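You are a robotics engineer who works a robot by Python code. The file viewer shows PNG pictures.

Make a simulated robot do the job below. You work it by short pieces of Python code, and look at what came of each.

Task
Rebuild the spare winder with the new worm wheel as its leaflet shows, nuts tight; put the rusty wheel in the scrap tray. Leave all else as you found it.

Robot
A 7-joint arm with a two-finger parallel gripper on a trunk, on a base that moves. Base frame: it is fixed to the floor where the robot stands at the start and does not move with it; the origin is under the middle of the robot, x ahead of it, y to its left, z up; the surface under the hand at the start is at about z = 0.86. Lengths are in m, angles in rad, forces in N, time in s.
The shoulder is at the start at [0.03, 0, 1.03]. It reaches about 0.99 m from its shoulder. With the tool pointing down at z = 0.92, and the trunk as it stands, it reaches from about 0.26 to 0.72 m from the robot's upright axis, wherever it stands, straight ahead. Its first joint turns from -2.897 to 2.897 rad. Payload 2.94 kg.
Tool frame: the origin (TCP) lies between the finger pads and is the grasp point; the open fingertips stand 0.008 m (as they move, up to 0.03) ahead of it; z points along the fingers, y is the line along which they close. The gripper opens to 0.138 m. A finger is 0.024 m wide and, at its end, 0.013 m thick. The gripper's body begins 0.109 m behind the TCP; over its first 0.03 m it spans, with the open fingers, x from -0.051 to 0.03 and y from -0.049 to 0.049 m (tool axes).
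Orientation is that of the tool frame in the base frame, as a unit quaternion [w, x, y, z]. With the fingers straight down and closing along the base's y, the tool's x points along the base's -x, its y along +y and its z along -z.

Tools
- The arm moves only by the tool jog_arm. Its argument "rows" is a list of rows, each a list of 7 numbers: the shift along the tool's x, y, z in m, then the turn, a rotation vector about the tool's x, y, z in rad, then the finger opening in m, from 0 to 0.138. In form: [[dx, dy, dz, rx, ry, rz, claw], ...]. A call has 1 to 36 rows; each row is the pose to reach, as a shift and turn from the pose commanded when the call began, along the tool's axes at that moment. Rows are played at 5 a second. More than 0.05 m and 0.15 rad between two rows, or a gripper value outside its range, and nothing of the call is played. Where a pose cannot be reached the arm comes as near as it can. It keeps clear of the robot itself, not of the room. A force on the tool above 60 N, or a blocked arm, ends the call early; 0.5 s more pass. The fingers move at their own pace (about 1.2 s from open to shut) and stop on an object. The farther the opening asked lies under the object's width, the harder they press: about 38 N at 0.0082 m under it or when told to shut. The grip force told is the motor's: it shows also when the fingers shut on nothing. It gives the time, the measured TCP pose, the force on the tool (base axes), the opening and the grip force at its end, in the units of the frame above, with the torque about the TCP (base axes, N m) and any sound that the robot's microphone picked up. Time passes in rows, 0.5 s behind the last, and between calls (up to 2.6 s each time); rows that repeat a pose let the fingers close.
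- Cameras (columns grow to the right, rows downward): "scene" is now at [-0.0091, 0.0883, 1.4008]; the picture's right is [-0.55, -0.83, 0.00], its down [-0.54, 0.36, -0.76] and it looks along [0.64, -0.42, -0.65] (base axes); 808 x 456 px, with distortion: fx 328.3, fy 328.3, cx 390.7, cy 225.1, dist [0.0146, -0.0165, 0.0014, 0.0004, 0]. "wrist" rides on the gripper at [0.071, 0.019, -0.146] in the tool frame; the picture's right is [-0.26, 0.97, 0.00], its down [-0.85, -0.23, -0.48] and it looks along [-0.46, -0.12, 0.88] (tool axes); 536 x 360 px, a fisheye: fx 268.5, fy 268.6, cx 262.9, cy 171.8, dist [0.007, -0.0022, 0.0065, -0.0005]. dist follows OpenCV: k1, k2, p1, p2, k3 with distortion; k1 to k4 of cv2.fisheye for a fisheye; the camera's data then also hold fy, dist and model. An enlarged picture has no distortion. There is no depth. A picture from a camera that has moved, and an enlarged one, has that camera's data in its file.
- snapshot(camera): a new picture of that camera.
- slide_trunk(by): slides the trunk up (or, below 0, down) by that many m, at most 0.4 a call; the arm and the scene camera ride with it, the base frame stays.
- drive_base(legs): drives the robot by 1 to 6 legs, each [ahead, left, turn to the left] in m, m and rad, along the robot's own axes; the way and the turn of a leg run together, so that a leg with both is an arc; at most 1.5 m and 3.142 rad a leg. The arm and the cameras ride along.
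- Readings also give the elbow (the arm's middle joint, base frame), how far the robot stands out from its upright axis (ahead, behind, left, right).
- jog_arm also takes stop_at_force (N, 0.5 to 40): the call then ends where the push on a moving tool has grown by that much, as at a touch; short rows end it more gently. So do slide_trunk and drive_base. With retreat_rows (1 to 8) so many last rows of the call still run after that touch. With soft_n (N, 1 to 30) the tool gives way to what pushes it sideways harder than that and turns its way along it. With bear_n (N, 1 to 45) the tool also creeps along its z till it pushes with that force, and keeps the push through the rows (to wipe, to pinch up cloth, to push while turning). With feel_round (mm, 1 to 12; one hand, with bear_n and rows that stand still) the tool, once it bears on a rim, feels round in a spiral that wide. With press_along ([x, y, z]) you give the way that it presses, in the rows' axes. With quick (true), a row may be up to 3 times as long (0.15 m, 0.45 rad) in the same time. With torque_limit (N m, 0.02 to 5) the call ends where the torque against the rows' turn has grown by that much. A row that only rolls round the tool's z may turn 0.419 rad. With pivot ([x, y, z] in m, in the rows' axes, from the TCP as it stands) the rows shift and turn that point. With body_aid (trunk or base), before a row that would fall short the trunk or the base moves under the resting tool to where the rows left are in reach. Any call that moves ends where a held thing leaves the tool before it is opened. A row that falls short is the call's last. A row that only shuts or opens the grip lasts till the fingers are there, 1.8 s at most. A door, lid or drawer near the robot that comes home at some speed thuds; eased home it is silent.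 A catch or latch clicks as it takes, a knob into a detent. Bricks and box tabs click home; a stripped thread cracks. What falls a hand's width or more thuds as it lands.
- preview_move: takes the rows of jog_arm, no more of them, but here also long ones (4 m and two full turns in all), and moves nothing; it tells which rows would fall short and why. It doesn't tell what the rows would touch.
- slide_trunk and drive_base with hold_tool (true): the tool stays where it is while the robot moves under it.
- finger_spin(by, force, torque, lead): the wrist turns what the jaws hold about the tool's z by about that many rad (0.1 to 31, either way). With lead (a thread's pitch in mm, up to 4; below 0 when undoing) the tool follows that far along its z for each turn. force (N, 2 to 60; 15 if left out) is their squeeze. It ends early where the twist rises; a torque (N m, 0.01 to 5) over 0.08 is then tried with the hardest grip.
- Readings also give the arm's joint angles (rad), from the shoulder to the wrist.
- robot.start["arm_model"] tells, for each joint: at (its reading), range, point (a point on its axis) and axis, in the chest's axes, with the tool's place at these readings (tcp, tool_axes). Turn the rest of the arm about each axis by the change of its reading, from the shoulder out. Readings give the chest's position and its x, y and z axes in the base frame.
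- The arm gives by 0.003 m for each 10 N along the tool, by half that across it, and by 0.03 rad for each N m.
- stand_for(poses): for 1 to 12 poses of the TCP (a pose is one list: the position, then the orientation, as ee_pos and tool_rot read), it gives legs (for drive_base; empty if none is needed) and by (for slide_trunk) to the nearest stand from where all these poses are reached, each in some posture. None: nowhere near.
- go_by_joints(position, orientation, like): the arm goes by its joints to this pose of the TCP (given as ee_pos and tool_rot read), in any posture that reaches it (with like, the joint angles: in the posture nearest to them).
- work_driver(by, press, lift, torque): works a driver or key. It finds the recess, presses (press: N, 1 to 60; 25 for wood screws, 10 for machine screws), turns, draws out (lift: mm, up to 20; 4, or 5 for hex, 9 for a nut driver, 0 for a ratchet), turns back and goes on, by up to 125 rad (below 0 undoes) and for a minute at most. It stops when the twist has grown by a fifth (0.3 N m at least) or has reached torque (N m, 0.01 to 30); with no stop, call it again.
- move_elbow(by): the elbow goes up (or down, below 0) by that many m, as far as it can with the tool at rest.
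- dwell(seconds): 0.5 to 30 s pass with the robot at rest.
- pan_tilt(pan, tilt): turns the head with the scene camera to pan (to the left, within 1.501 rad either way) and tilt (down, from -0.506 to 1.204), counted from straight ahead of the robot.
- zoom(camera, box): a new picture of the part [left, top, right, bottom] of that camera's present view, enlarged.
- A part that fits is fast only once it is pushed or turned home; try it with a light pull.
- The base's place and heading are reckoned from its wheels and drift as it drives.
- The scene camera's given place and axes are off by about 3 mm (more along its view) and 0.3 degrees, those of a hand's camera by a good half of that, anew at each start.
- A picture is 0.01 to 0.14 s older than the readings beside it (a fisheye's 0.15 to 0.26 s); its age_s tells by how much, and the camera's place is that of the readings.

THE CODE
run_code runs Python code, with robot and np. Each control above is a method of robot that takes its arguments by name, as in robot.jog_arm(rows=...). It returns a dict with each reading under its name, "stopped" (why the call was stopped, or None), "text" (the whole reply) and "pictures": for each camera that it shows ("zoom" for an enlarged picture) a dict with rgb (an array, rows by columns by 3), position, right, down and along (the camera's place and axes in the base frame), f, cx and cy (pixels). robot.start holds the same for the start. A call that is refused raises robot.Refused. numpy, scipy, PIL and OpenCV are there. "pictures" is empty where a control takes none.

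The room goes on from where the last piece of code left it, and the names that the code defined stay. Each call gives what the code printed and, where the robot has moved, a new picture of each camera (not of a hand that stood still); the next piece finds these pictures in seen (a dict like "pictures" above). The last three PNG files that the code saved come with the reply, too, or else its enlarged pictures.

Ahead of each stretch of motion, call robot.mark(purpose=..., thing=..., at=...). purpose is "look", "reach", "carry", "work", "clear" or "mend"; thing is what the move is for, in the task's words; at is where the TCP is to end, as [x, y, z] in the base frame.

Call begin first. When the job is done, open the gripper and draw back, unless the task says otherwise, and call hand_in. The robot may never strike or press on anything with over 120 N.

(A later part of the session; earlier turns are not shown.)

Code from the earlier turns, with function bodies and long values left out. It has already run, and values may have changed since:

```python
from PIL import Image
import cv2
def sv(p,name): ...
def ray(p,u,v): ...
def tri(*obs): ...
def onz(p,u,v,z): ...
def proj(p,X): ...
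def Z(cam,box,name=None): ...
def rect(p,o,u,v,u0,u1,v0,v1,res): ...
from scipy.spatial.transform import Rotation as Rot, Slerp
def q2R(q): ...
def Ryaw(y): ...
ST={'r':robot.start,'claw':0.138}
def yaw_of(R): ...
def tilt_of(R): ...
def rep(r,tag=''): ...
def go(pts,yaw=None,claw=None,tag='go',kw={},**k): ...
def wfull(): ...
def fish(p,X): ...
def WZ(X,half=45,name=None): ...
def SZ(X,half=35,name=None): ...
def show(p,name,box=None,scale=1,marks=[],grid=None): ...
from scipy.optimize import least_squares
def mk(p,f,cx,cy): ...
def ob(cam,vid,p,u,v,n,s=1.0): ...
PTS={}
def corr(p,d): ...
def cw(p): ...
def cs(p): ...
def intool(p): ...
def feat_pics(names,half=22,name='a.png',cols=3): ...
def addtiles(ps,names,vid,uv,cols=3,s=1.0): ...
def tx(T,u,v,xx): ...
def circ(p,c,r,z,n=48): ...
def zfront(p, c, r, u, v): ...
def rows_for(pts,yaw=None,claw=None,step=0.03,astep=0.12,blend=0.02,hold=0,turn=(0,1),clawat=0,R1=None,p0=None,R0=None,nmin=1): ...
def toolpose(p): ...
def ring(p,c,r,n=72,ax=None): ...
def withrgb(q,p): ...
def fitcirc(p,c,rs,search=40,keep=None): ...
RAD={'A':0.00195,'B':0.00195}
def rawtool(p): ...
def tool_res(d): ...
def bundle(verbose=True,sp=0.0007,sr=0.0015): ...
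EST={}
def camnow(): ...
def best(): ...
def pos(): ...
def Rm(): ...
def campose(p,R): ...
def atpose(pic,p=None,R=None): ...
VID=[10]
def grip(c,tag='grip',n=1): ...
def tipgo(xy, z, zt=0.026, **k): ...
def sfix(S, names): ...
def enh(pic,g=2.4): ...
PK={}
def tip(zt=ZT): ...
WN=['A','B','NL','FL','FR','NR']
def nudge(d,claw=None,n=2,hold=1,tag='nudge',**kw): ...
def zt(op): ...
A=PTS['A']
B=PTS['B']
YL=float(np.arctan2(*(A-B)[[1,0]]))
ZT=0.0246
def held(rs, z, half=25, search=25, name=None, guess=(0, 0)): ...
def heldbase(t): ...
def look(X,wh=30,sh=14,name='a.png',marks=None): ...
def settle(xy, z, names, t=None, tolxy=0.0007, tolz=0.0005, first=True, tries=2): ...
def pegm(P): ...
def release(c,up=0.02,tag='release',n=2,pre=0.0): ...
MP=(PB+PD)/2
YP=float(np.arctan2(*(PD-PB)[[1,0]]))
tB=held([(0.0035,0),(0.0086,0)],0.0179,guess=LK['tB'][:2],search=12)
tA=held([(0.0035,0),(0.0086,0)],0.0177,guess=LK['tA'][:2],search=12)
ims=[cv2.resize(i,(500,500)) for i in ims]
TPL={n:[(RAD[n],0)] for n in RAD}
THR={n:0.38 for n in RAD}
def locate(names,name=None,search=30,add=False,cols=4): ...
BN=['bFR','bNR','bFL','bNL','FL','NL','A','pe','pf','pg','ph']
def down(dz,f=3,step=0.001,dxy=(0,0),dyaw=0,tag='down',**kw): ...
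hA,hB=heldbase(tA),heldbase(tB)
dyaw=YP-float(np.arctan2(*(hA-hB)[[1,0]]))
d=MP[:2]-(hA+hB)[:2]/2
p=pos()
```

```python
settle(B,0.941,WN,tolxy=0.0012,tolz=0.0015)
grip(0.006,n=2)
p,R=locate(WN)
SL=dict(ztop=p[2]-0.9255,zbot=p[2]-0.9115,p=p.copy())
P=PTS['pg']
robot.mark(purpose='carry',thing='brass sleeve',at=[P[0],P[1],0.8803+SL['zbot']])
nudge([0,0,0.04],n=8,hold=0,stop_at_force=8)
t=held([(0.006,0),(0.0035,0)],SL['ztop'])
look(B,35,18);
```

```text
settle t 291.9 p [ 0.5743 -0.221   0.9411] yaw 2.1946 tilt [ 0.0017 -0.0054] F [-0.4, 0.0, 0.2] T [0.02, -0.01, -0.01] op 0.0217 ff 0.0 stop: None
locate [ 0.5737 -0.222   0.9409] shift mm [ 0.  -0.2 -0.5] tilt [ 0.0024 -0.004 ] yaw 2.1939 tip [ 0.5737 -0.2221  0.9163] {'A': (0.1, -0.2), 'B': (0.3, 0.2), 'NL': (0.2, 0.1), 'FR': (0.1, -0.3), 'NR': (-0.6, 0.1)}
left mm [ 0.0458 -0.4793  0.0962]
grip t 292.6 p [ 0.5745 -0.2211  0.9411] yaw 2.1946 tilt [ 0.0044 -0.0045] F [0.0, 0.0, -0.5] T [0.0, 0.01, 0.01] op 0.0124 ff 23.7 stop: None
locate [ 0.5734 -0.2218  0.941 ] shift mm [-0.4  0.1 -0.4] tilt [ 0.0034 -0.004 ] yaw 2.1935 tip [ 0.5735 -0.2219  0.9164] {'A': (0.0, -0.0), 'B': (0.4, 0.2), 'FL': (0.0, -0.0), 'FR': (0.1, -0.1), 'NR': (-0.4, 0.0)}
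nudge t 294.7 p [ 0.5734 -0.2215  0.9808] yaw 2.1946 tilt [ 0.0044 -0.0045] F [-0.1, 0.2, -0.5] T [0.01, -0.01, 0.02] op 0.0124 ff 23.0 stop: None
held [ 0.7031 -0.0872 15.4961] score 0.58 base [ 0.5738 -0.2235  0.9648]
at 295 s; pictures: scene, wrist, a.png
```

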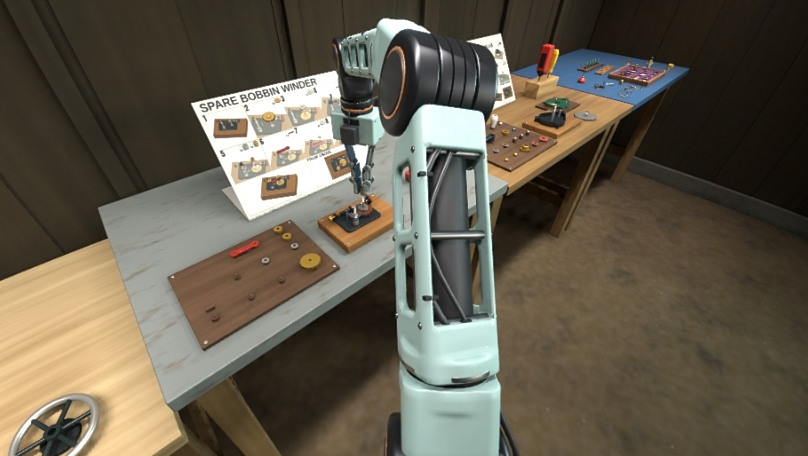

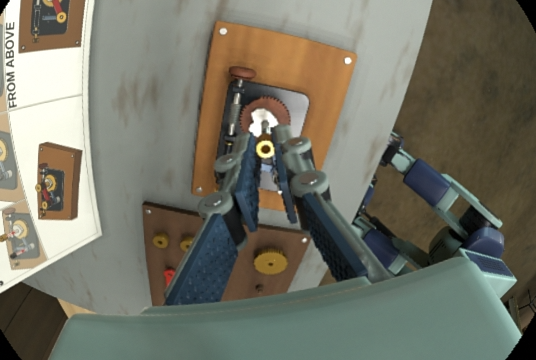

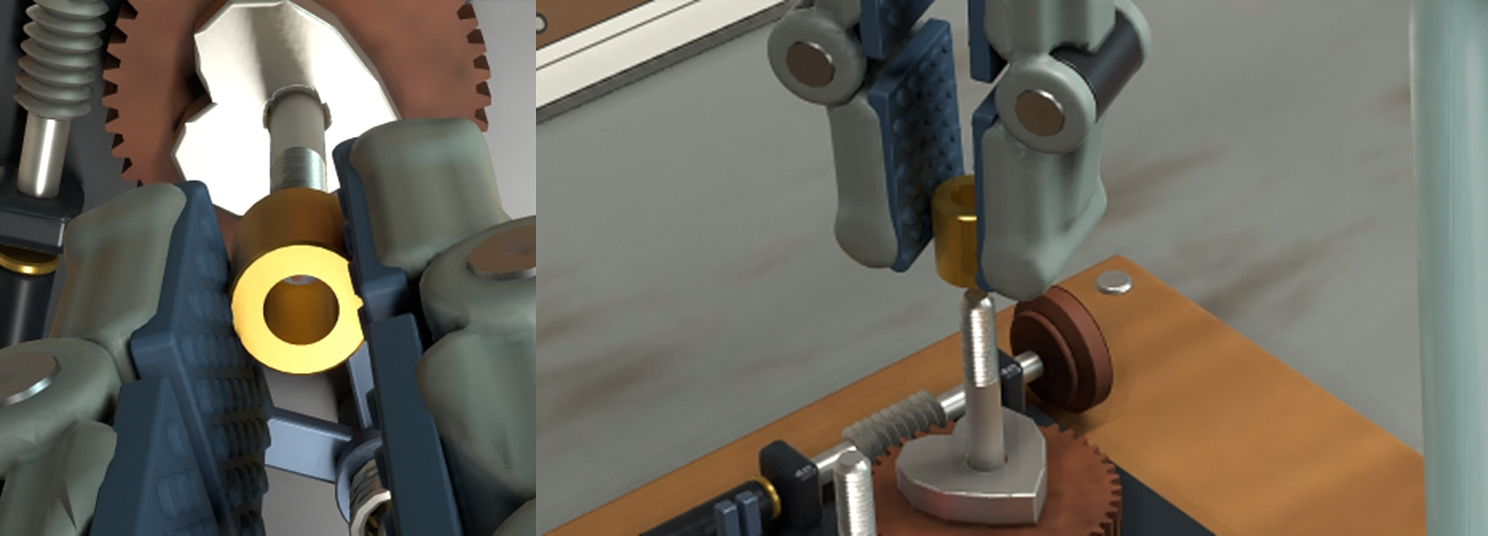

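```python
def toplace(P,t,zbot,yaw,names,tpl,ztravel=1.0,gap=0.004,lift=0.015,search=25):
    p=pos();tb=np.r_[t[:2],zbot];off=Ryaw(yaw)@tb
    go([[p[0],p[1],max(p[2]+lift,ztravel)],[P[0]-off[0],P[1]-off[1],ztravel],[P[0]-off[0],P[1]-off[1],P[2]+gap+zbot]],yaw=yaw,turn=(0.1,0.8),hold=2,step=0.027)
    locate(names,add=True)
    if tpl is not None: t=held(tpl,t[2],guess=t[:2],search=search)
    tb=np.r_[t[:2],zbot];e=P-heldbase(tb);print('to target mm',e*1000);return t,e
t,e=toplace(P,t,SL['zbot'],YL,BN,[(0.006,0),(0.0035,0)])
assert np.linalg.norm(e[:2])<0.004 and e[2]<-0.0015
down(-e[2]+0.005+0.0012,f=4,step=0.0012,dxy=e[:2])
locate(BN);print('bottom',heldbase(np.r_[t[:2],SL['zbot']]),'peg',P)
held([(0.006,0),(0.0035,0)],SL['ztop'])
look(P,25,14);
```

```text
go t 299.5 p [0.4806 0.0918 0.9193] yaw 2.1946 tilt [-0.0053  0.0072] F [-1.0, -0.7, -1.8] T [-0.01, 0.01, 0.0] op 0.0124 ff 22.6 stop: None
locate [0.4795 0.0919 0.9189] shift mm [-0.7  0.5  0. ] tilt [-0.0076  0.0093] yaw 2.1938 tip [0.4793 0.0921 0.8943] {'bFL': (0.7, 0.0), 'bNL': (-1.1, 1.3), 'pe': (0.5, 0.3), 'pf': (-0.2, -1.2)}
held [ 0.7065 -0.0999 15.4961] score 0.60 base [0.4799 0.0915 0.9034]
to target mm [-0.6176 -2.616  -4.4341]
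down t 302.3 p [0.4791 0.0897 0.912 ] yaw 2.1946 tilt [-0.0053  0.0072] F [-0.2, -0.4, 0.7] T [0.0, 0.0, 0.0] op 0.0124 ff 23.4 stop: stopped in row 10: the force on the tool changed by as much as was asked; the commanded pose now lies on the row's line, as far along as the tool got
locate [0.4784 0.0884 0.9108] shift mm [-0.9 -0.7 -0.4] tilt [-0.0077  0.0087] yaw 2.1941 tip [0.4782 0.0886 0.8862] {'bFL': (0.6, -0.1), 'bNL': (-1.0, 1.2), 'pe': (0.8, 0.1), 'pf': (-0.2, -1.3)}
bottom [0.4786 0.0881 0.8813] peg [0.4791 0.0891 0.885 ]
held [ 0.6977 -0.1024 15.4841] score 0.62 base [0.4787 0.088  0.8953]
at 302 s; pictures: scene, wrist, a.png
```

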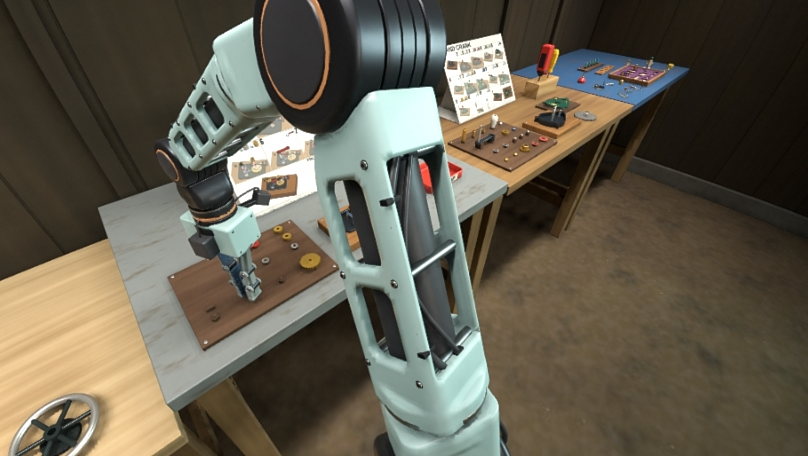

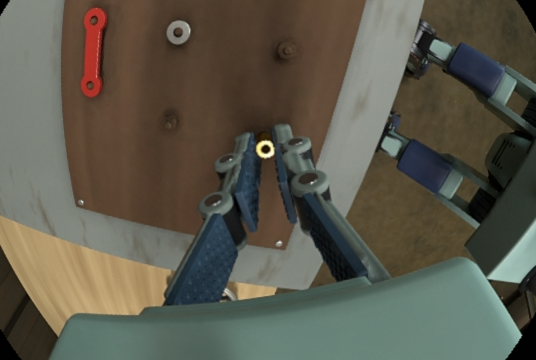

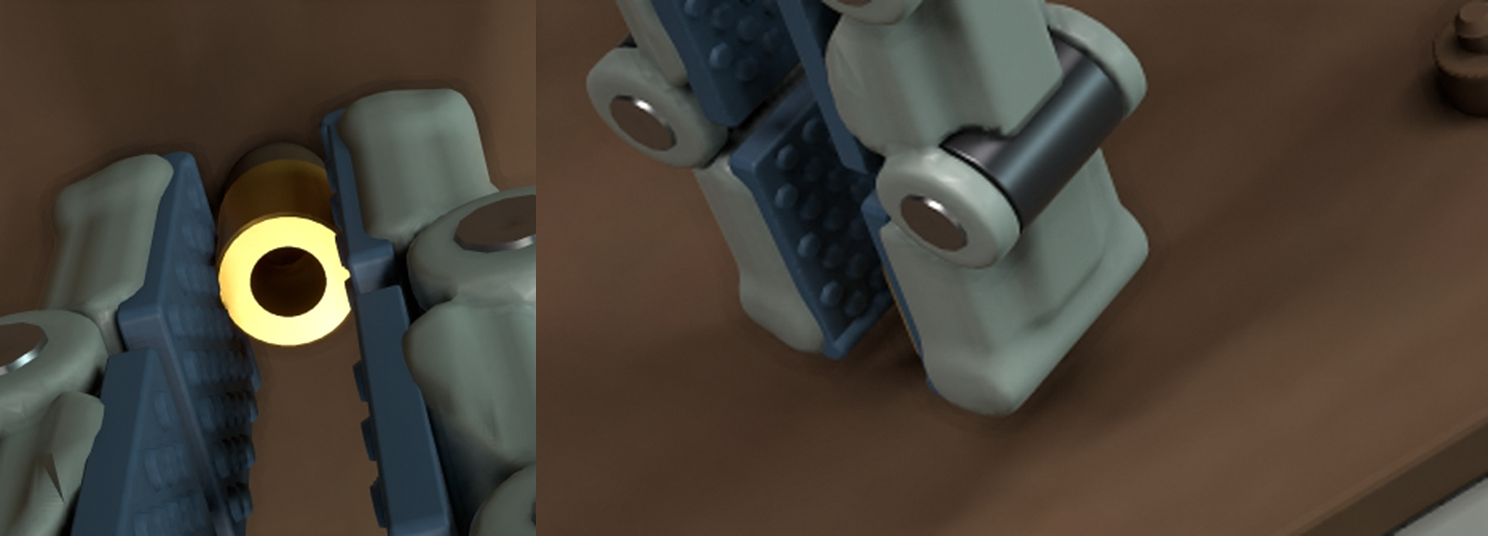

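```python
SL['peg_pose']=pos()
robot.mark(purpose='clear',thing='brass sleeve',at=list(pos()+[0,0,0.025]))
release(0.022,0.025,pre=0.0006)
robot.mark(purpose='reach',thing='spring',at=[A[0],A[1],0.941])
p=pos()
go([[p[0],p[1],0.995],[A[0],A[1],0.995],[A[0],A[1],0.958]],yaw=YL,turn=(0.05,0.8),hold=2)
locate(WN)
w,s=look(A-[0,0,0.022],30,14,marks=lambda q:[ring(q,[A[0],A[1],z],r,24) for r,z in [(0.0057,0.9245),(0.0075,0.9138)]])
S13=SZ(PTS['pg'],14,'b.png')
```

```text
release t 303.6 p [0.4788 0.0886 0.9368] yaw 2.1946 tilt [0.0036 0.0026] F [0.7, 0.5, -0.2] T [-0.03, -0.03, 0.02] op 0.0216 ff 0.1 stop: None
go t 307.3 p [ 0.5463 -0.1834  0.9573] yaw 2.2018 tilt [-0.0063  0.0009] F [-0.7, 0.2, 0.2] T [0.0, -0.04, 0.0] op 0.0216 ff 0.0 stop: None
locate [ 0.5464 -0.1834  0.9567] shift mm [-0.3 -0.4 -0. ] tilt [-0.0052  0.0031] yaw 2.2036 tip [ 0.5462 -0.1834  0.9321] {'A': (0.1, -0.0), 'B': (0.4, -0.1), 'FL': (-0.0, 0.2), 'NR': (-0.3, -0.2)}
at 307 s; pictures: scene, wrist, a.png, b.png
```

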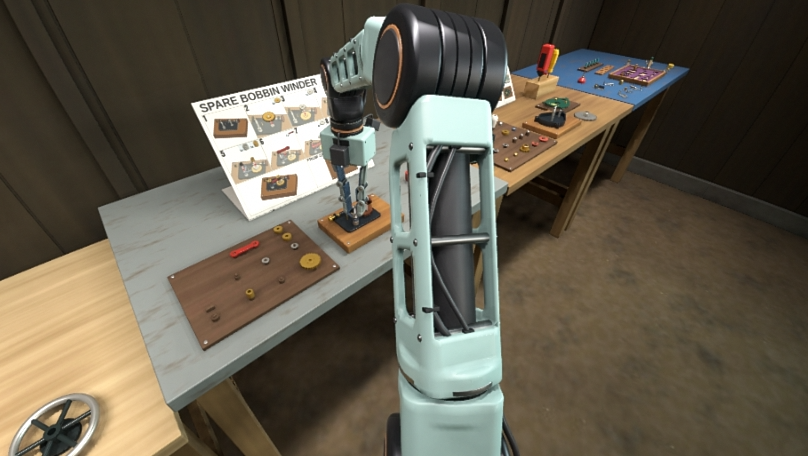

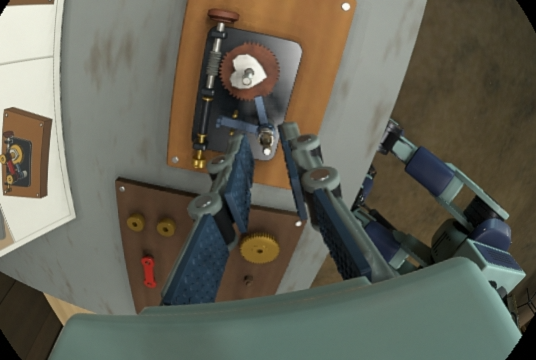

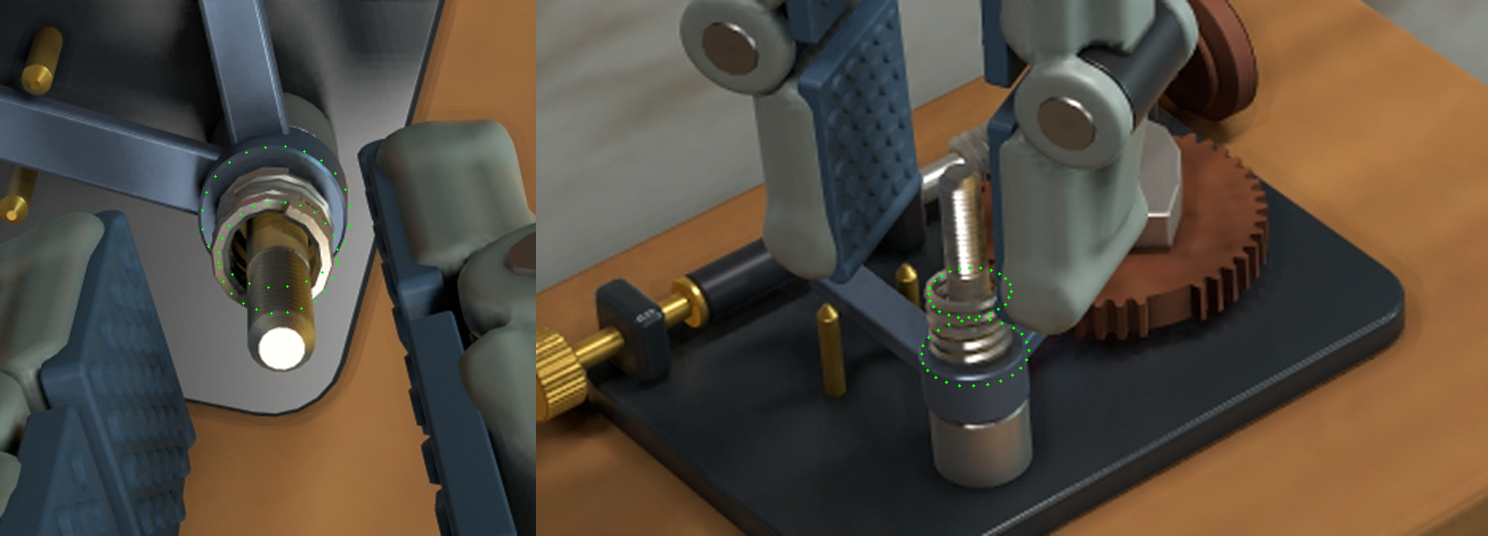

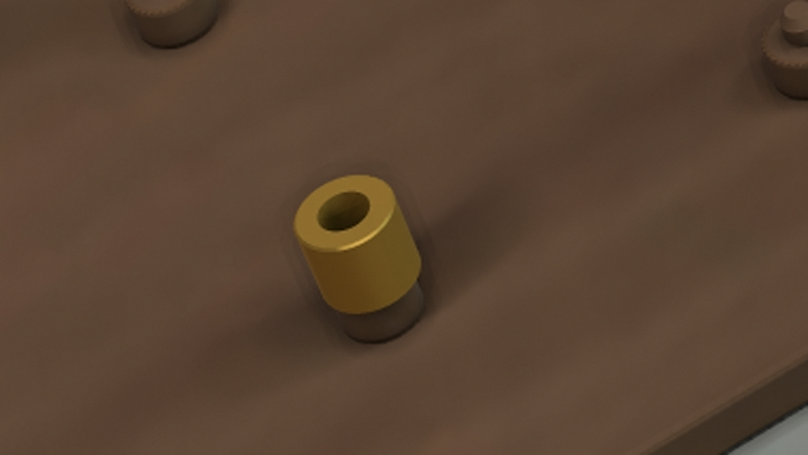

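```python
settle(A,0.9412,WN,tolxy=0.0012,tolz=0.001)
grip(0.007,n=2)
p,R=locate(WN)
SP=dict(ztop=p[2]-0.9238,zbot=p[2]-0.9138,p=p.copy())
P=PTS['pe']
robot.mark(purpose='carry',thing='spring',at=[P[0],P[1],0.8803+SP['zbot']])
nudge([0,0,0.038],n=8,hold=0,stop_at_force=8)
t=held([(0.0057,0),(0.0042,0)],SP['ztop'],name='b.png')
look(A,35,18);
```

```text
settle t 308.4 p [ 0.5466 -0.1848  0.9407] yaw 2.2018 tilt [-0.0063  0.0009] F [0.7, 0.5, -0.6] T [-0.01, -0.01, -0.01] op 0.0216 ff 0.1 stop: None
locate [ 0.5464 -0.1844  0.9437] shift mm [-0.2  0.7  3. ] tilt [-0.0051  0.0021] yaw 2.2033 tip [ 0.5463 -0.1843  0.9191] {'A': (0.3, 0.4), 'B': (0.3, 0.1), 'FL': (-0.2, 0.3), 'NR': (-0.3, -0.4)}
settle t 309.1 p [ 0.5481 -0.1847  0.9404] yaw 2.2018 tilt [-0.0063  0.0009] F [-0.2, -0.6, -0.4] T [0.03, 0.03, 0.01] op 0.0216 ff 0.0 stop: None
locate [ 0.5472 -0.1849  0.9402] shift mm [-0.4 -0.1 -0.1] tilt [-0.0056  0.0029] yaw 2.2034 tip [ 0.5471 -0.1849  0.9156] {'A': (0.3, 0.2), 'B': (0.6, 0.1), 'FL': (-0.2, -0.1), 'NR': (-0.5, -0.2)}
settle t 309.8 p [ 0.546  -0.1827  0.9403] yaw 2.2018 tilt [-0.0063  0.0009] F [0.4, 0.7, 0.3] T [-0.01, 0.01, 0.02] op 0.0216 ff 0.0 stop: None
locate [ 0.5459 -0.1841  0.9404] shift mm [ 0.7 -0.9  0.3] tilt [-0.0065  0.0023] yaw 2.2030 tip [ 0.5458 -0.184   0.9158] {'A': (0.2, -0.3), 'B': (0.3, -0.0), 'FL': (-0.6, 0.1)}
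left mm [ 0.2841 -0.1705  0.8249]
grip t 310.6 p [ 0.546  -0.1827  0.9403] yaw 2.2018 tilt [-0.0063  0.0009] F [0.2, 0.1, 1.2] T [0.0, 0.01, 0.01] op 0.0117 ff 17.9 stop: None
locate [ 0.5457 -0.1839  0.9406] shift mm [ 0.5 -0.7  0.6] tilt [-0.0064  0.0024] yaw 2.2030 tip [ 0.5455 -0.1838  0.916 ] {'A': (0.3, -0.2), 'B': (0.4, -0.1), 'FL': (-0.7, 0.1)}
nudge t 312.6 p [ 0.5447 -0.1815  0.9796] yaw 2.2018 tilt [-0.0063  0.0009] F [0.1, 0.5, -0.1] T [0.01, -0.01, -0.01] op 0.0117 ff 17.7 stop: None
held [ 0.2572 -0.2074 16.8303] score 0.38 base [ 0.5451 -0.1828  0.9622]
at 313 s; pictures: scene, wrist, b.png, a.png
```

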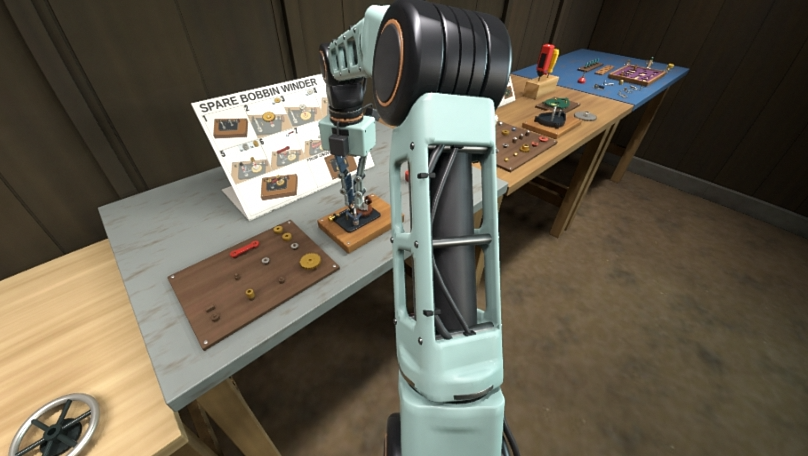

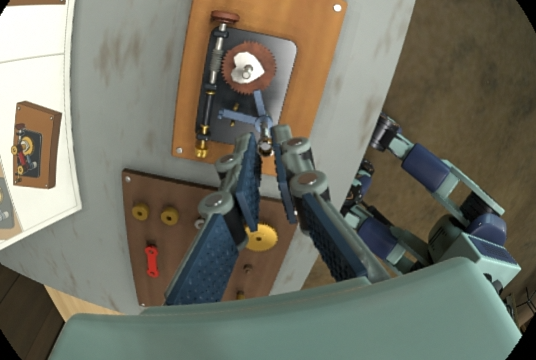

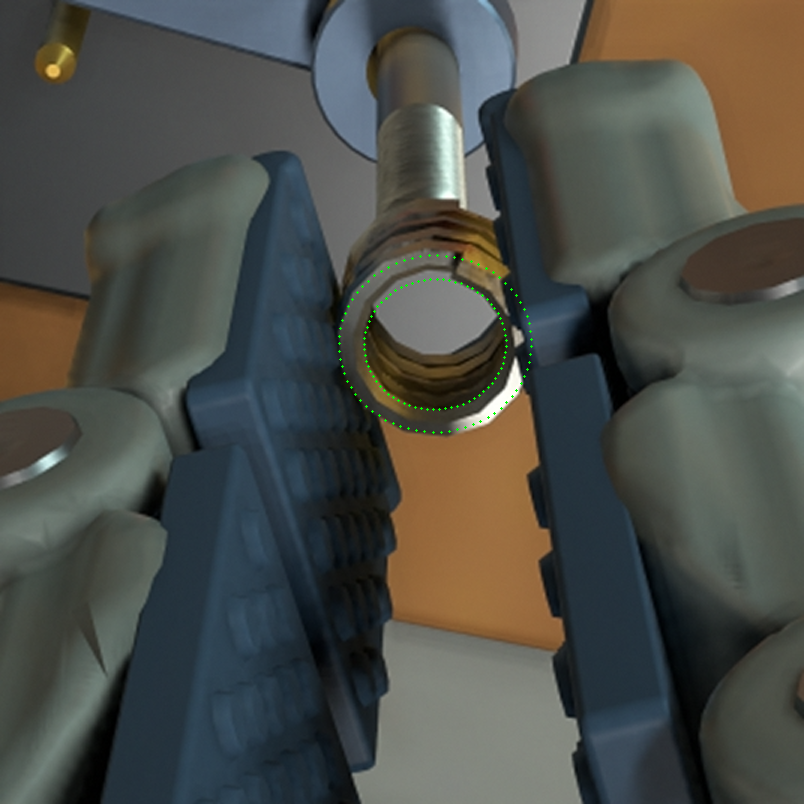

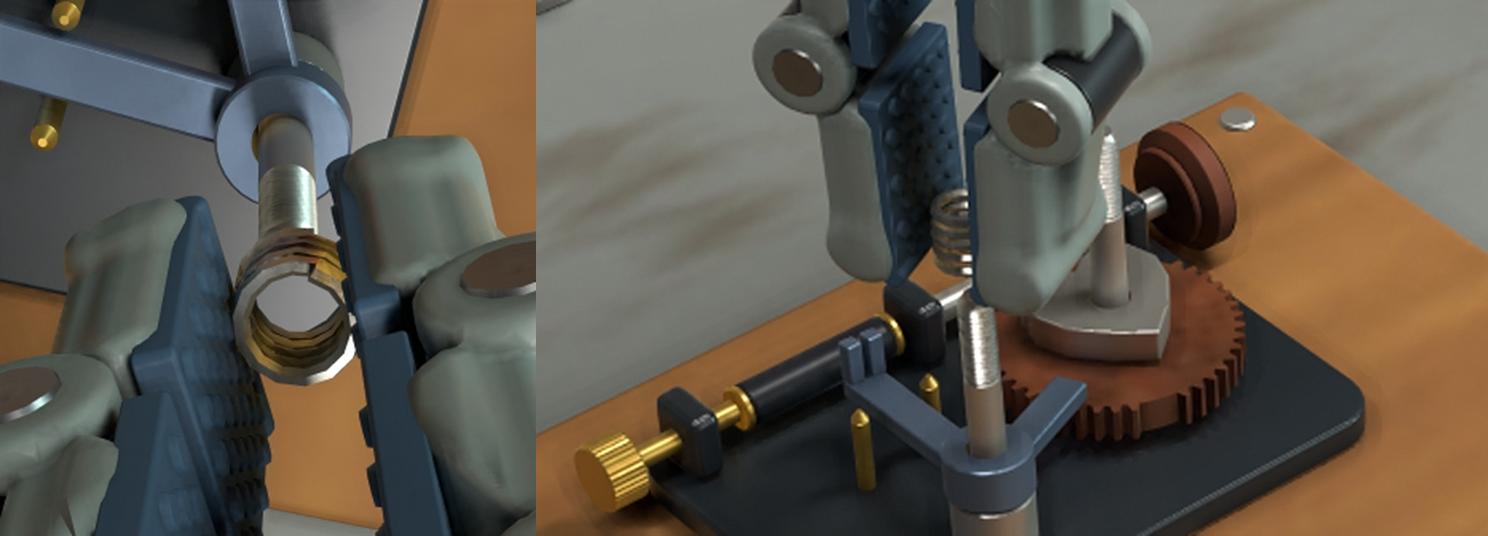

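```python
HOLD=3
def down(dz,f=3,step=0.001,dxy=(0,0),dyaw=0,tag='down',**kw):
    R0=Rm();n=int(np.ceil(dz/step));rows=[]
    if np.linalg.norm(dxy)>0.001: rows.append([float(x) for x in R0.T@np.array([dxy[0]*0.7,dxy[1]*0.7,-0.0002])]+[0,0,-0.7*dyaw,ST['claw']])
    for k in range(1,n+1):
        rows.append([float(x) for x in R0.T@np.array([dxy[0],dxy[1],-dz*k/n])]+[0,0,-dyaw,ST['claw']])
    r=robot.jog_arm(rows=rows+[rows[-1]]*HOLD,stop_at_force=f,**kw);return rep(r,tag)
def settle(xy,z,names,t=None,tolxy=0.0007,tolz=0.0005,first=True,tries=1,dyaw=0):
    t=np.array([0,0,ZT]) if t is None else t
    for i in range(tries+1):
        e=np.r_[np.array(xy[:2])-heldbase(t)[:2],z-pos()[2]]
        if not(i==0 and first) and np.linalg.norm(e[:2])<tolxy and abs(e[2])<tolz: break
        n=max(2,int(np.ceil(np.linalg.norm(e)/0.005)))
        R0=Rm();rows=[[float(x) for x in R0.T@np.r_[e[:2]*min(1,k/max(1,n-1)),e[2]*k/n]]+[0,0,-dyaw*min(1,k/max(1,n-1)),ST['claw']] for k in range(1,n+1)];dyaw=0
        rep(robot.jog_arm(rows=rows+[rows[-1]]*HOLD),'settle');locate(names)
    e=np.r_[np.array(xy[:2])-heldbase(t)[:2],z-pos()[2]];print('left mm',e*1000);return e
def toplace(P,t,zbot,yaw,names,tpl,ztravel=1.0,gap=0.004,lift=0.015,search=25):
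    p=pos();tb=np.r_[t[:2],zbot];off=Ryaw(yaw)@tb
    go([[p[0],p[1],max(p[2]+lift,ztravel)],[P[0]-off[0],P[1]-off[1],ztravel],[P[0]-off[0],P[1]-off[1],P[2]+gap+zbot]],yaw=yaw,turn=(0.1,0.8),hold=HOLD,step=0.027)
    locate(names,add=True)
    if tpl is not None: t=held(tpl,t[2],guess=t[:2],search=search)
    tb=np.r_[t[:2],zbot];e=P-heldbase(tb);print('to target mm',e*1000);return t,e
# record of the cam and lever as found
p,R=best()
REF=dict(w=atpose(WZ((A+B)/2-[0,0,0.033],55)),s=cs(SZ((A+B)/2-[0,0,0.033],20)))
BN=['bFR','bNR','bFL','bNL','FL','NL','A','pf','ph']
t,e=toplace(P,t,SP['zbot'],YL,BN,[(0.0057,0),(0.0042,0)],search=10)
assert np.linalg.norm(e[:2])<0.004 and e[2]<-0.0015
down(-e[2]+0.0046,f=4,step=0.0012,dxy=e[:2])
locate(BN);print('bottom',heldbase(np.r_[t[:2],SP['zbot']]),'peg',P)
look(P,25,14);
```

```text
go t 317.1 p [0.5487 0.0973 0.9144] yaw 2.1946 tilt [ 0.0017 -0.0054] F [0.0, 0.1, 0.0] T [0.03, 0.0, 0.0] op 0.0117 ff 18.1 stop: None
locate [0.5483 0.0981 0.9135] shift mm [-0.6  0.4 -1.1] tilt [ 0.0011 -0.0051] yaw 2.1943 tip [0.5484 0.098  0.8889] {'bFL': (0.6, 0.1), 'pf': (-0.4, -0.1)}
held [ 0.2292 -0.2148 16.8302] score 0.42 base [0.5487 0.098  0.8967]
to target mm [-0.3625  1.1795 -1.697 ]
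down t 319.3 p [0.55   0.0999 0.9077] yaw 2.1946 tilt [ 0.0017 -0.0054] F [0.0, 0.0, -0.5] T [0.0, 0.01, 0.0] op 0.0117 ff 18.6 stop: None
locate [0.5489 0.0993 0.9074] shift mm [-1.1 -0.6 -0.1] tilt [ 0.0003 -0.005 ] yaw 2.1949 tip [0.5489 0.0991 0.8828] {'bFL': (0.4, 0.2), 'pf': (0.0, -0.3)}
bottom [0.5493 0.0991 0.8806] peg [0.5483 0.0991 0.885 ]
at 319 s; pictures: scene, wrist, a.png
```

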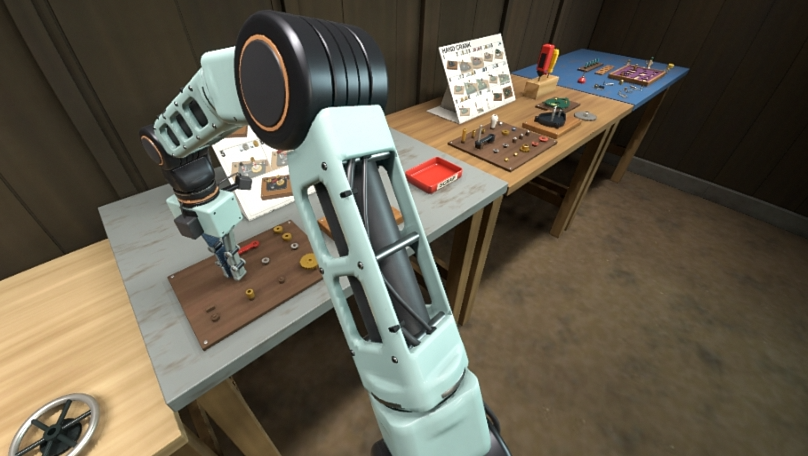

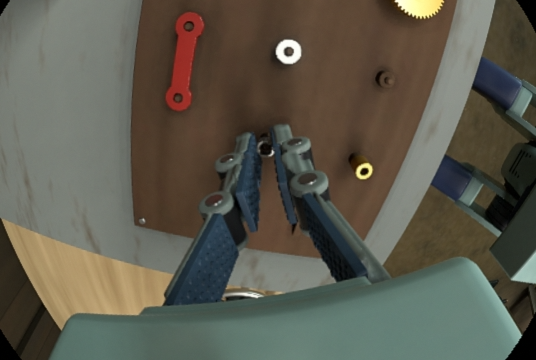

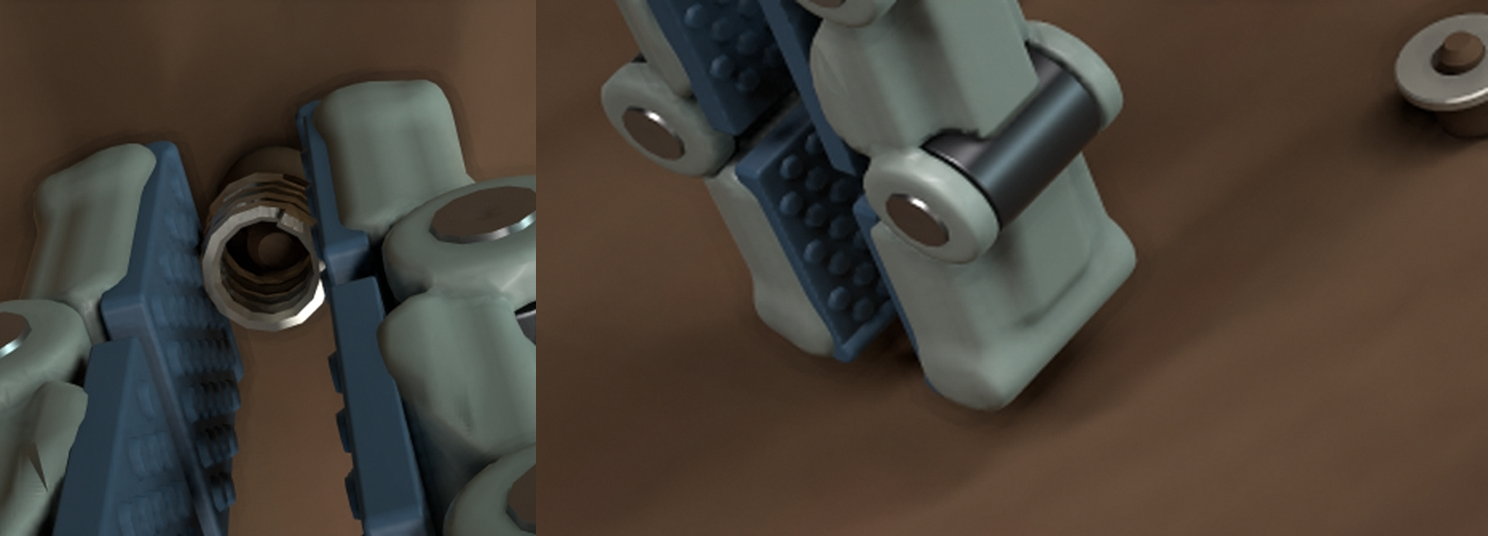

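```python
def plan(pic,c,z,half=0.04,res=0.0001,grid=0.01,marks=[]):
    # top view: image right = +x, image up = +y
    im=rect(pic,np.array([c[0],c[1],z]),np.array([1.,0,0]),np.array([0,1.,0]),-half,half,-half,half,res).copy()
    n=im.shape[0]
    for g in np.arange(-half,half+1e-9,grid):
        for h in np.arange(-half,half+1e-9,grid):
            cv2.drawMarker(im,(int(round((g+half)/res)),int(round((half-h)/res))),(255,255,255),cv2.MARKER_CROSS,5,1)
    for m in marks:
        cv2.drawMarker(im,(int(round((m[0]-c[0]+half)/res)),int(round((half-(m[1]-c[1]))/res))),(0,255,0),cv2.MARKER_CROSS,15,1)
    return im
Mc=np.array([0.565,-0.2])
a=plan(REF['w'],Mc,0.911,0.045,0.00012,marks=[A,B]);b=plan(REF['s'],Mc,0.911,0.045,0.00012,marks=[A,B])
Image.fromarray(np.hstack([a,b])).save('a.png')
PH=PTS['ph']
s=cs(SZ(PH+[0.012,0,-0.005],14));w=atpose(PK['pf']) 
a=plan(enh(s),PH[:2]+[0.015,0],0.8805,0.03,0.0001,marks=[PH])
Image.fromarray(np.hstack([a,cv2.resize(enh(s)['rgb'],None,fx=600/455,fy=600/455)[:600]])).save('b.png');print(PH)
```

```text
[0.4692 0.1578 0.8852]
at 319 s; pictures: a.png, b.png
```

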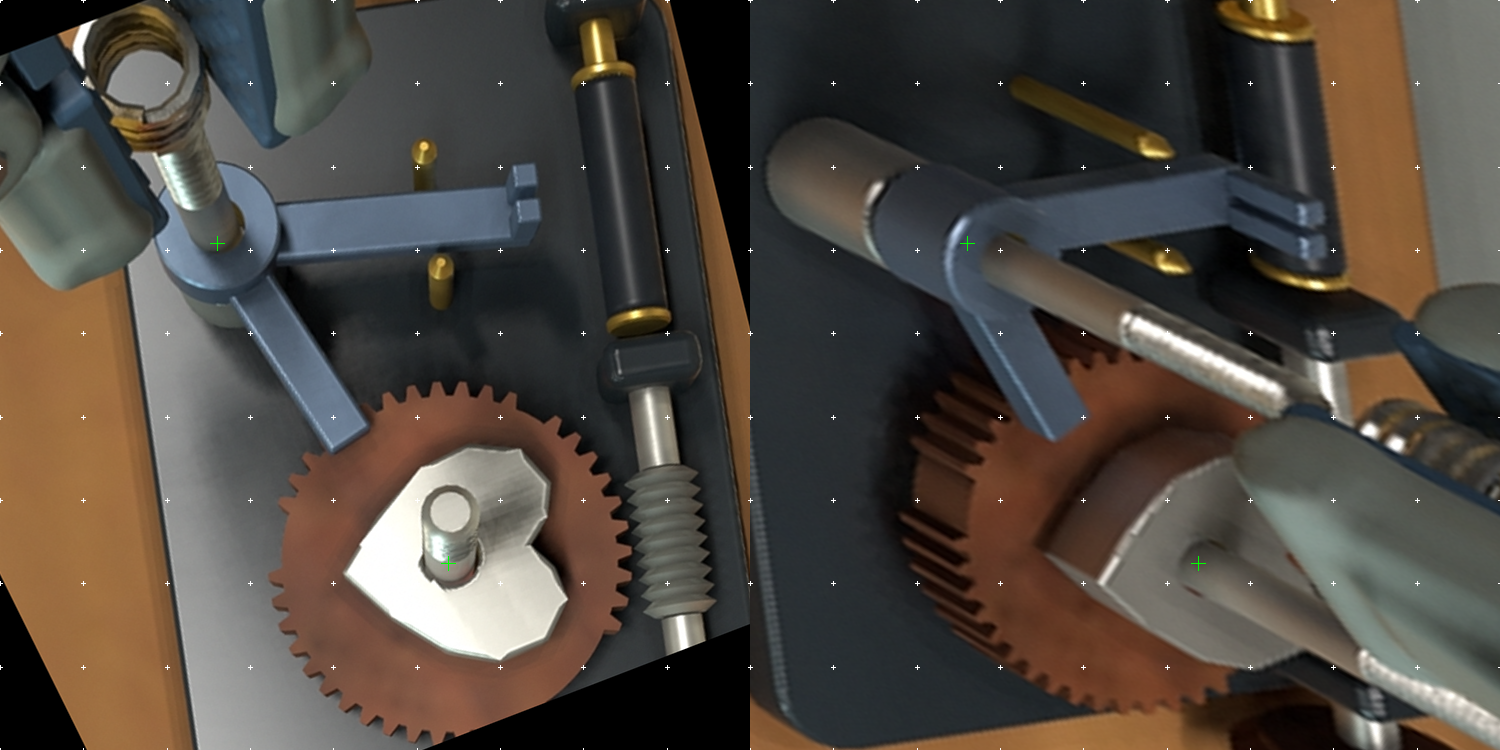

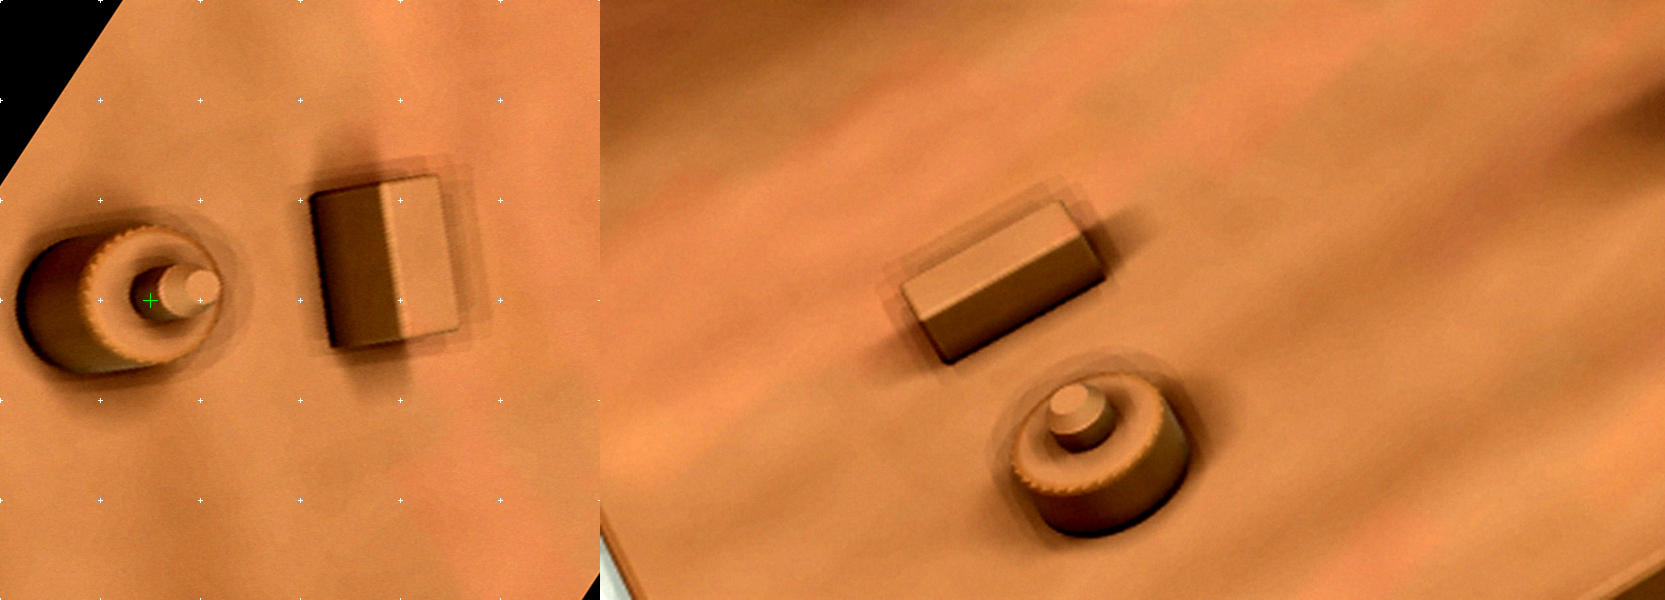

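```python
def release(c,up=0.02,tag='release',n=2,pre=0.0,dxy=(0,0)):
    R0=Rm();v=lambda z:[float(x) for x in R0.T@np.array([dxy[0],dxy[1],z])]+[0,0,0]
    rows=([v(-pre)+[ST['claw']]]*2 if pre else [])+[v(-pre)+[c]]
    for k in range(1,n+1): rows.append(v(up*(k/n)**1.3)+[c])
    p0=pos()+[dxy[0],dxy[1],up]
    r=robot.jog_arm(rows=rows);ST['claw']=c;rep(r,tag)
    EST.update(t=r['time_s'],p=p0,R=R0,loc=False)   # the picture would be stale: carry the estimate on
    return r
robot.mark(purpose='clear',thing='spring',at=list(pos()+[0,0,0.025]))
release(0.023,0.025,pre=0.0004,dxy=(-0.0007,0))
YLV=np.radians(153.5);tl=np.array([0.0075,0,0.0246])
g=A-Ryaw(YLV)@tl
robot.mark(purpose='reach',thing='blue lever',at=[g[0],g[1],0.932])
p=pos()
go([[p[0],p[1],0.995],[g[0],g[1],0.995],[g[0],g[1],0.948]],yaw=YLV,turn=(0.05,0.8),hold=HOLD)
locate(WN)
w,s=look(A+[0.008,-0.004,-0.033],45,16)
Image.fromarray(np.hstack([plan(w,A[:2]+[0.012,-0.005],0.9095,0.03,0.0001,marks=[A]),cv2.resize(SZ(PTS['pe'],12)['rgb'],None,fx=600/455,fy=600/455)[:600]])).save('b.png')
```

```text
release t 320.9 p [0.5505 0.0989 0.934 ] yaw 2.1928 tilt [ 0.0026 -0.0036] F [-0.2, 0.3, -0.2] T [-0.01, -0.02, -0.01] op 0.0226 ff 0.0 stop: None
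go t 324.9 p [ 0.54   -0.1783  0.948 ] yaw 2.6773 tilt [0.0009 0.0039] F [0.3, 0.5, 0.6] T [-0.03, 0.0, 0.01] op 0.0226 ff 0.2 stop: None
locate [ 0.5394 -0.1796  0.9479] shift mm [-0.6 -0.3 -0.7] tilt [0.0008 0.0029] yaw 2.6778 tip [ 0.5394 -0.1796  0.9233] {'A': (-0.2, -0.1), 'B': (0.2, 0.3), 'NL': (-0.0, -0.0), 'FL': (0.3, -0.0), 'NR': (-0.1, -0.2)}
at 325 s; pictures: scene, wrist, a.png, b.png
```

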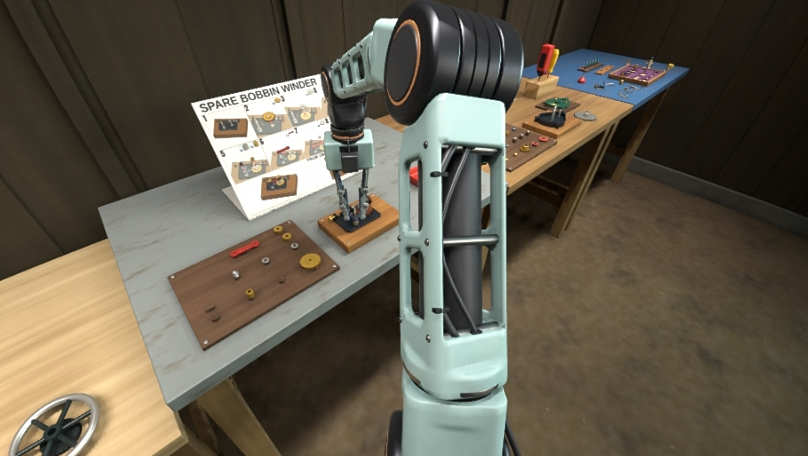

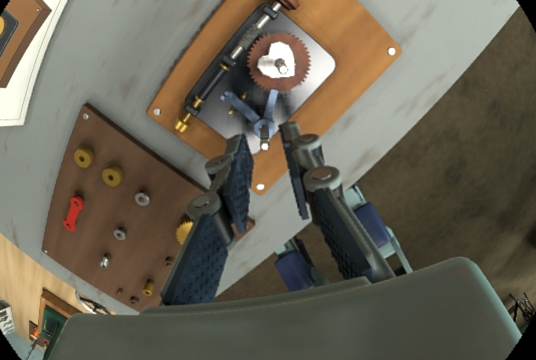

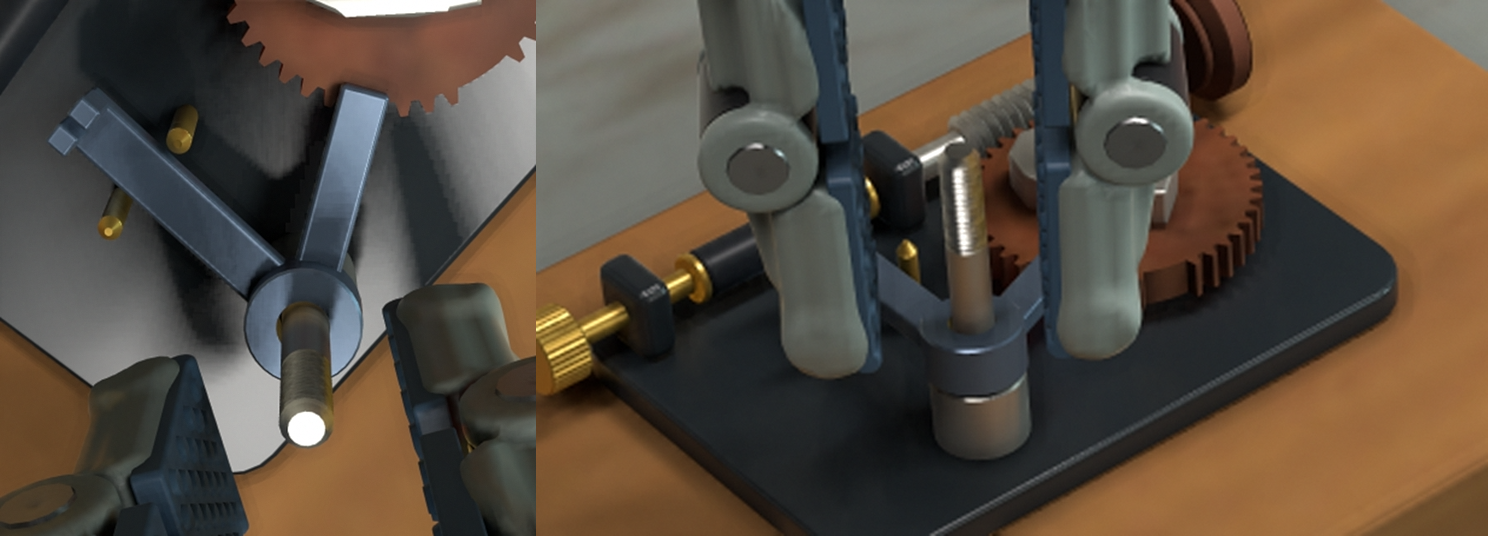

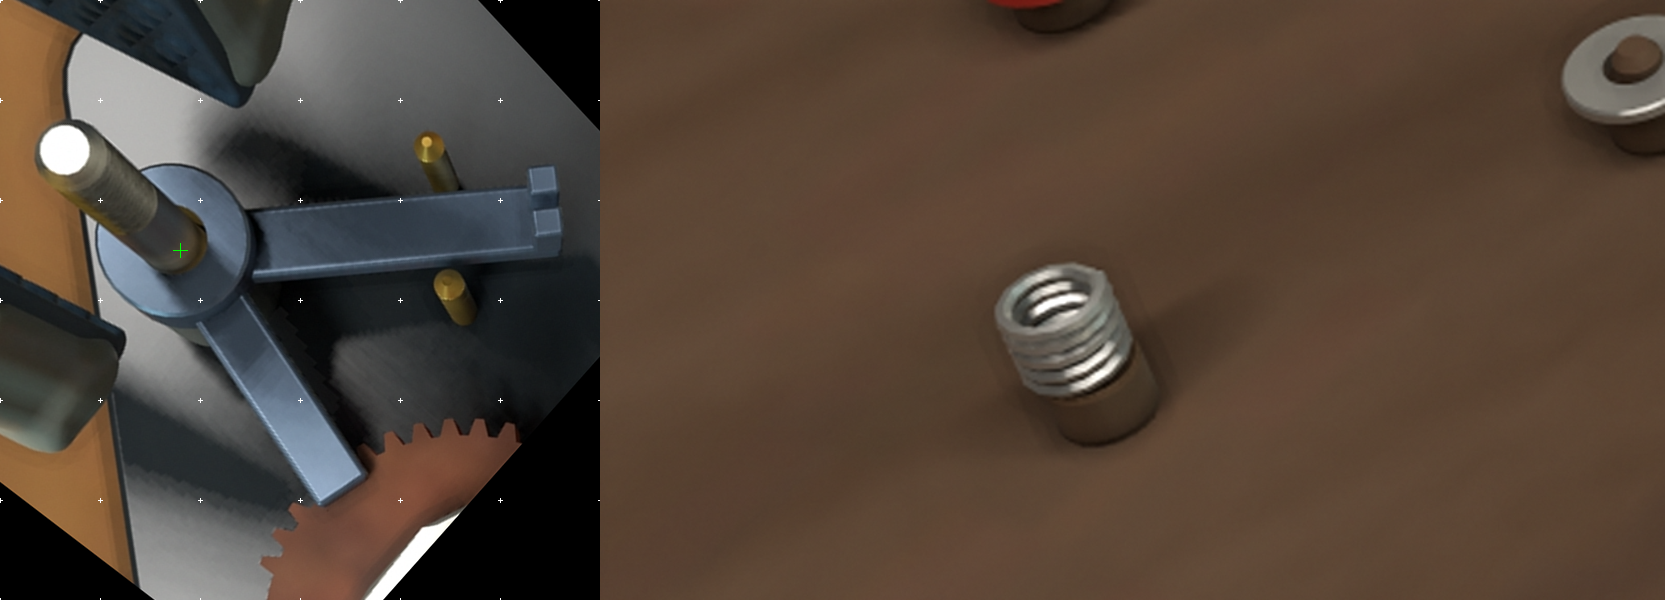

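```python
settle(A,0.932,WN,t=tl,tolxy=0.001,tolz=0.0008)
grip(0.0075,n=3)
p,R=locate(WN)
LV=dict(ztop=p[2]-0.9138,zbot=p[2]-0.9062,p=p.copy(),R=R.copy())
w,s=look(A+[0.008,-0.004,-0.033],45,16,name='b.png')
P=PTS['ph']
robot.mark(purpose='carry',thing='blue lever',at=[P[0]-0.007,P[1]+0.003,0.8803+LV['zbot']])
nudge([0,0,0.045],n=9,hold=HOLD,stop_at_force=8)
locate(WN)
t=held([(0.0073,0),(0.0035,0)],LV['ztop'],guess=tl[:2])
look(A+[0.008,-0.004,0],45,18);
```

```text
settle t 326.4 p [ 0.5398 -0.1807  0.9307] yaw 2.6773 tilt [0.0009 0.0039] F [-0.4, 0.0, -0.4] T [0.0, 0.04, 0.0] op 0.0226 ff 0.1 stop: None
locate [ 0.5392 -0.1816  0.9318] shift mm [-0.4  0.5 -0.3] tilt [0.0001 0.0034] yaw 2.6777 tip [ 0.5392 -0.1815  0.9072] {'A': (-0.2, 0.0), 'B': (0.3, 0.5), 'NL': (-0.1, 0.0), 'FL': (0.2, -0.1), 'NR': (-0.2, -0.3)}
left mm [0.1419 0.6148 0.1713]
grip t 327.6 p [ 0.5399 -0.1806  0.9307] yaw 2.6773 tilt [0.0009 0.0039] F [1.0, -0.4, 0.5] T [-0.02, 0.04, -0.03] op 0.0149 ff 29.4 stop: None
locate [ 0.5393 -0.1814  0.9319] shift mm [-0.3  0.6 -0.2] tilt [0.0002 0.0033] yaw 2.6777 tip [ 0.5393 -0.1813  0.9073] {'A': (-0.0, -0.0), 'B': (0.3, 0.6), 'NL': (-0.7, -0.1), 'FL': (0.3, 0.1), 'NR': (-0.0, -0.4)}
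nudge t 330.2 p [ 0.5409 -0.1818  0.9773] yaw 2.6793 tilt [-0.0006  0.0063] F [-0.4, 0.1, -0.1] T [0.01, -0.01, -0.03] op 0.0145 ff 23.0 stop: None
locate [ 0.5394 -0.1826  0.9777] shift mm [-0.9 -0.4  0.4] tilt [-0.0004  0.0061] yaw 2.6788 tip [ 0.5394 -0.1825  0.9531] {'B': (0.6, -0.0), 'FL': (-0.3, 0.2), 'NR': (-0.1, 0.0)}
held [ 7.2313 -0.2271 18.1267] score 0.53 base [ 0.5459 -0.1856  0.9595]
at 330 s; pictures: scene, wrist, b.png, a.png
```

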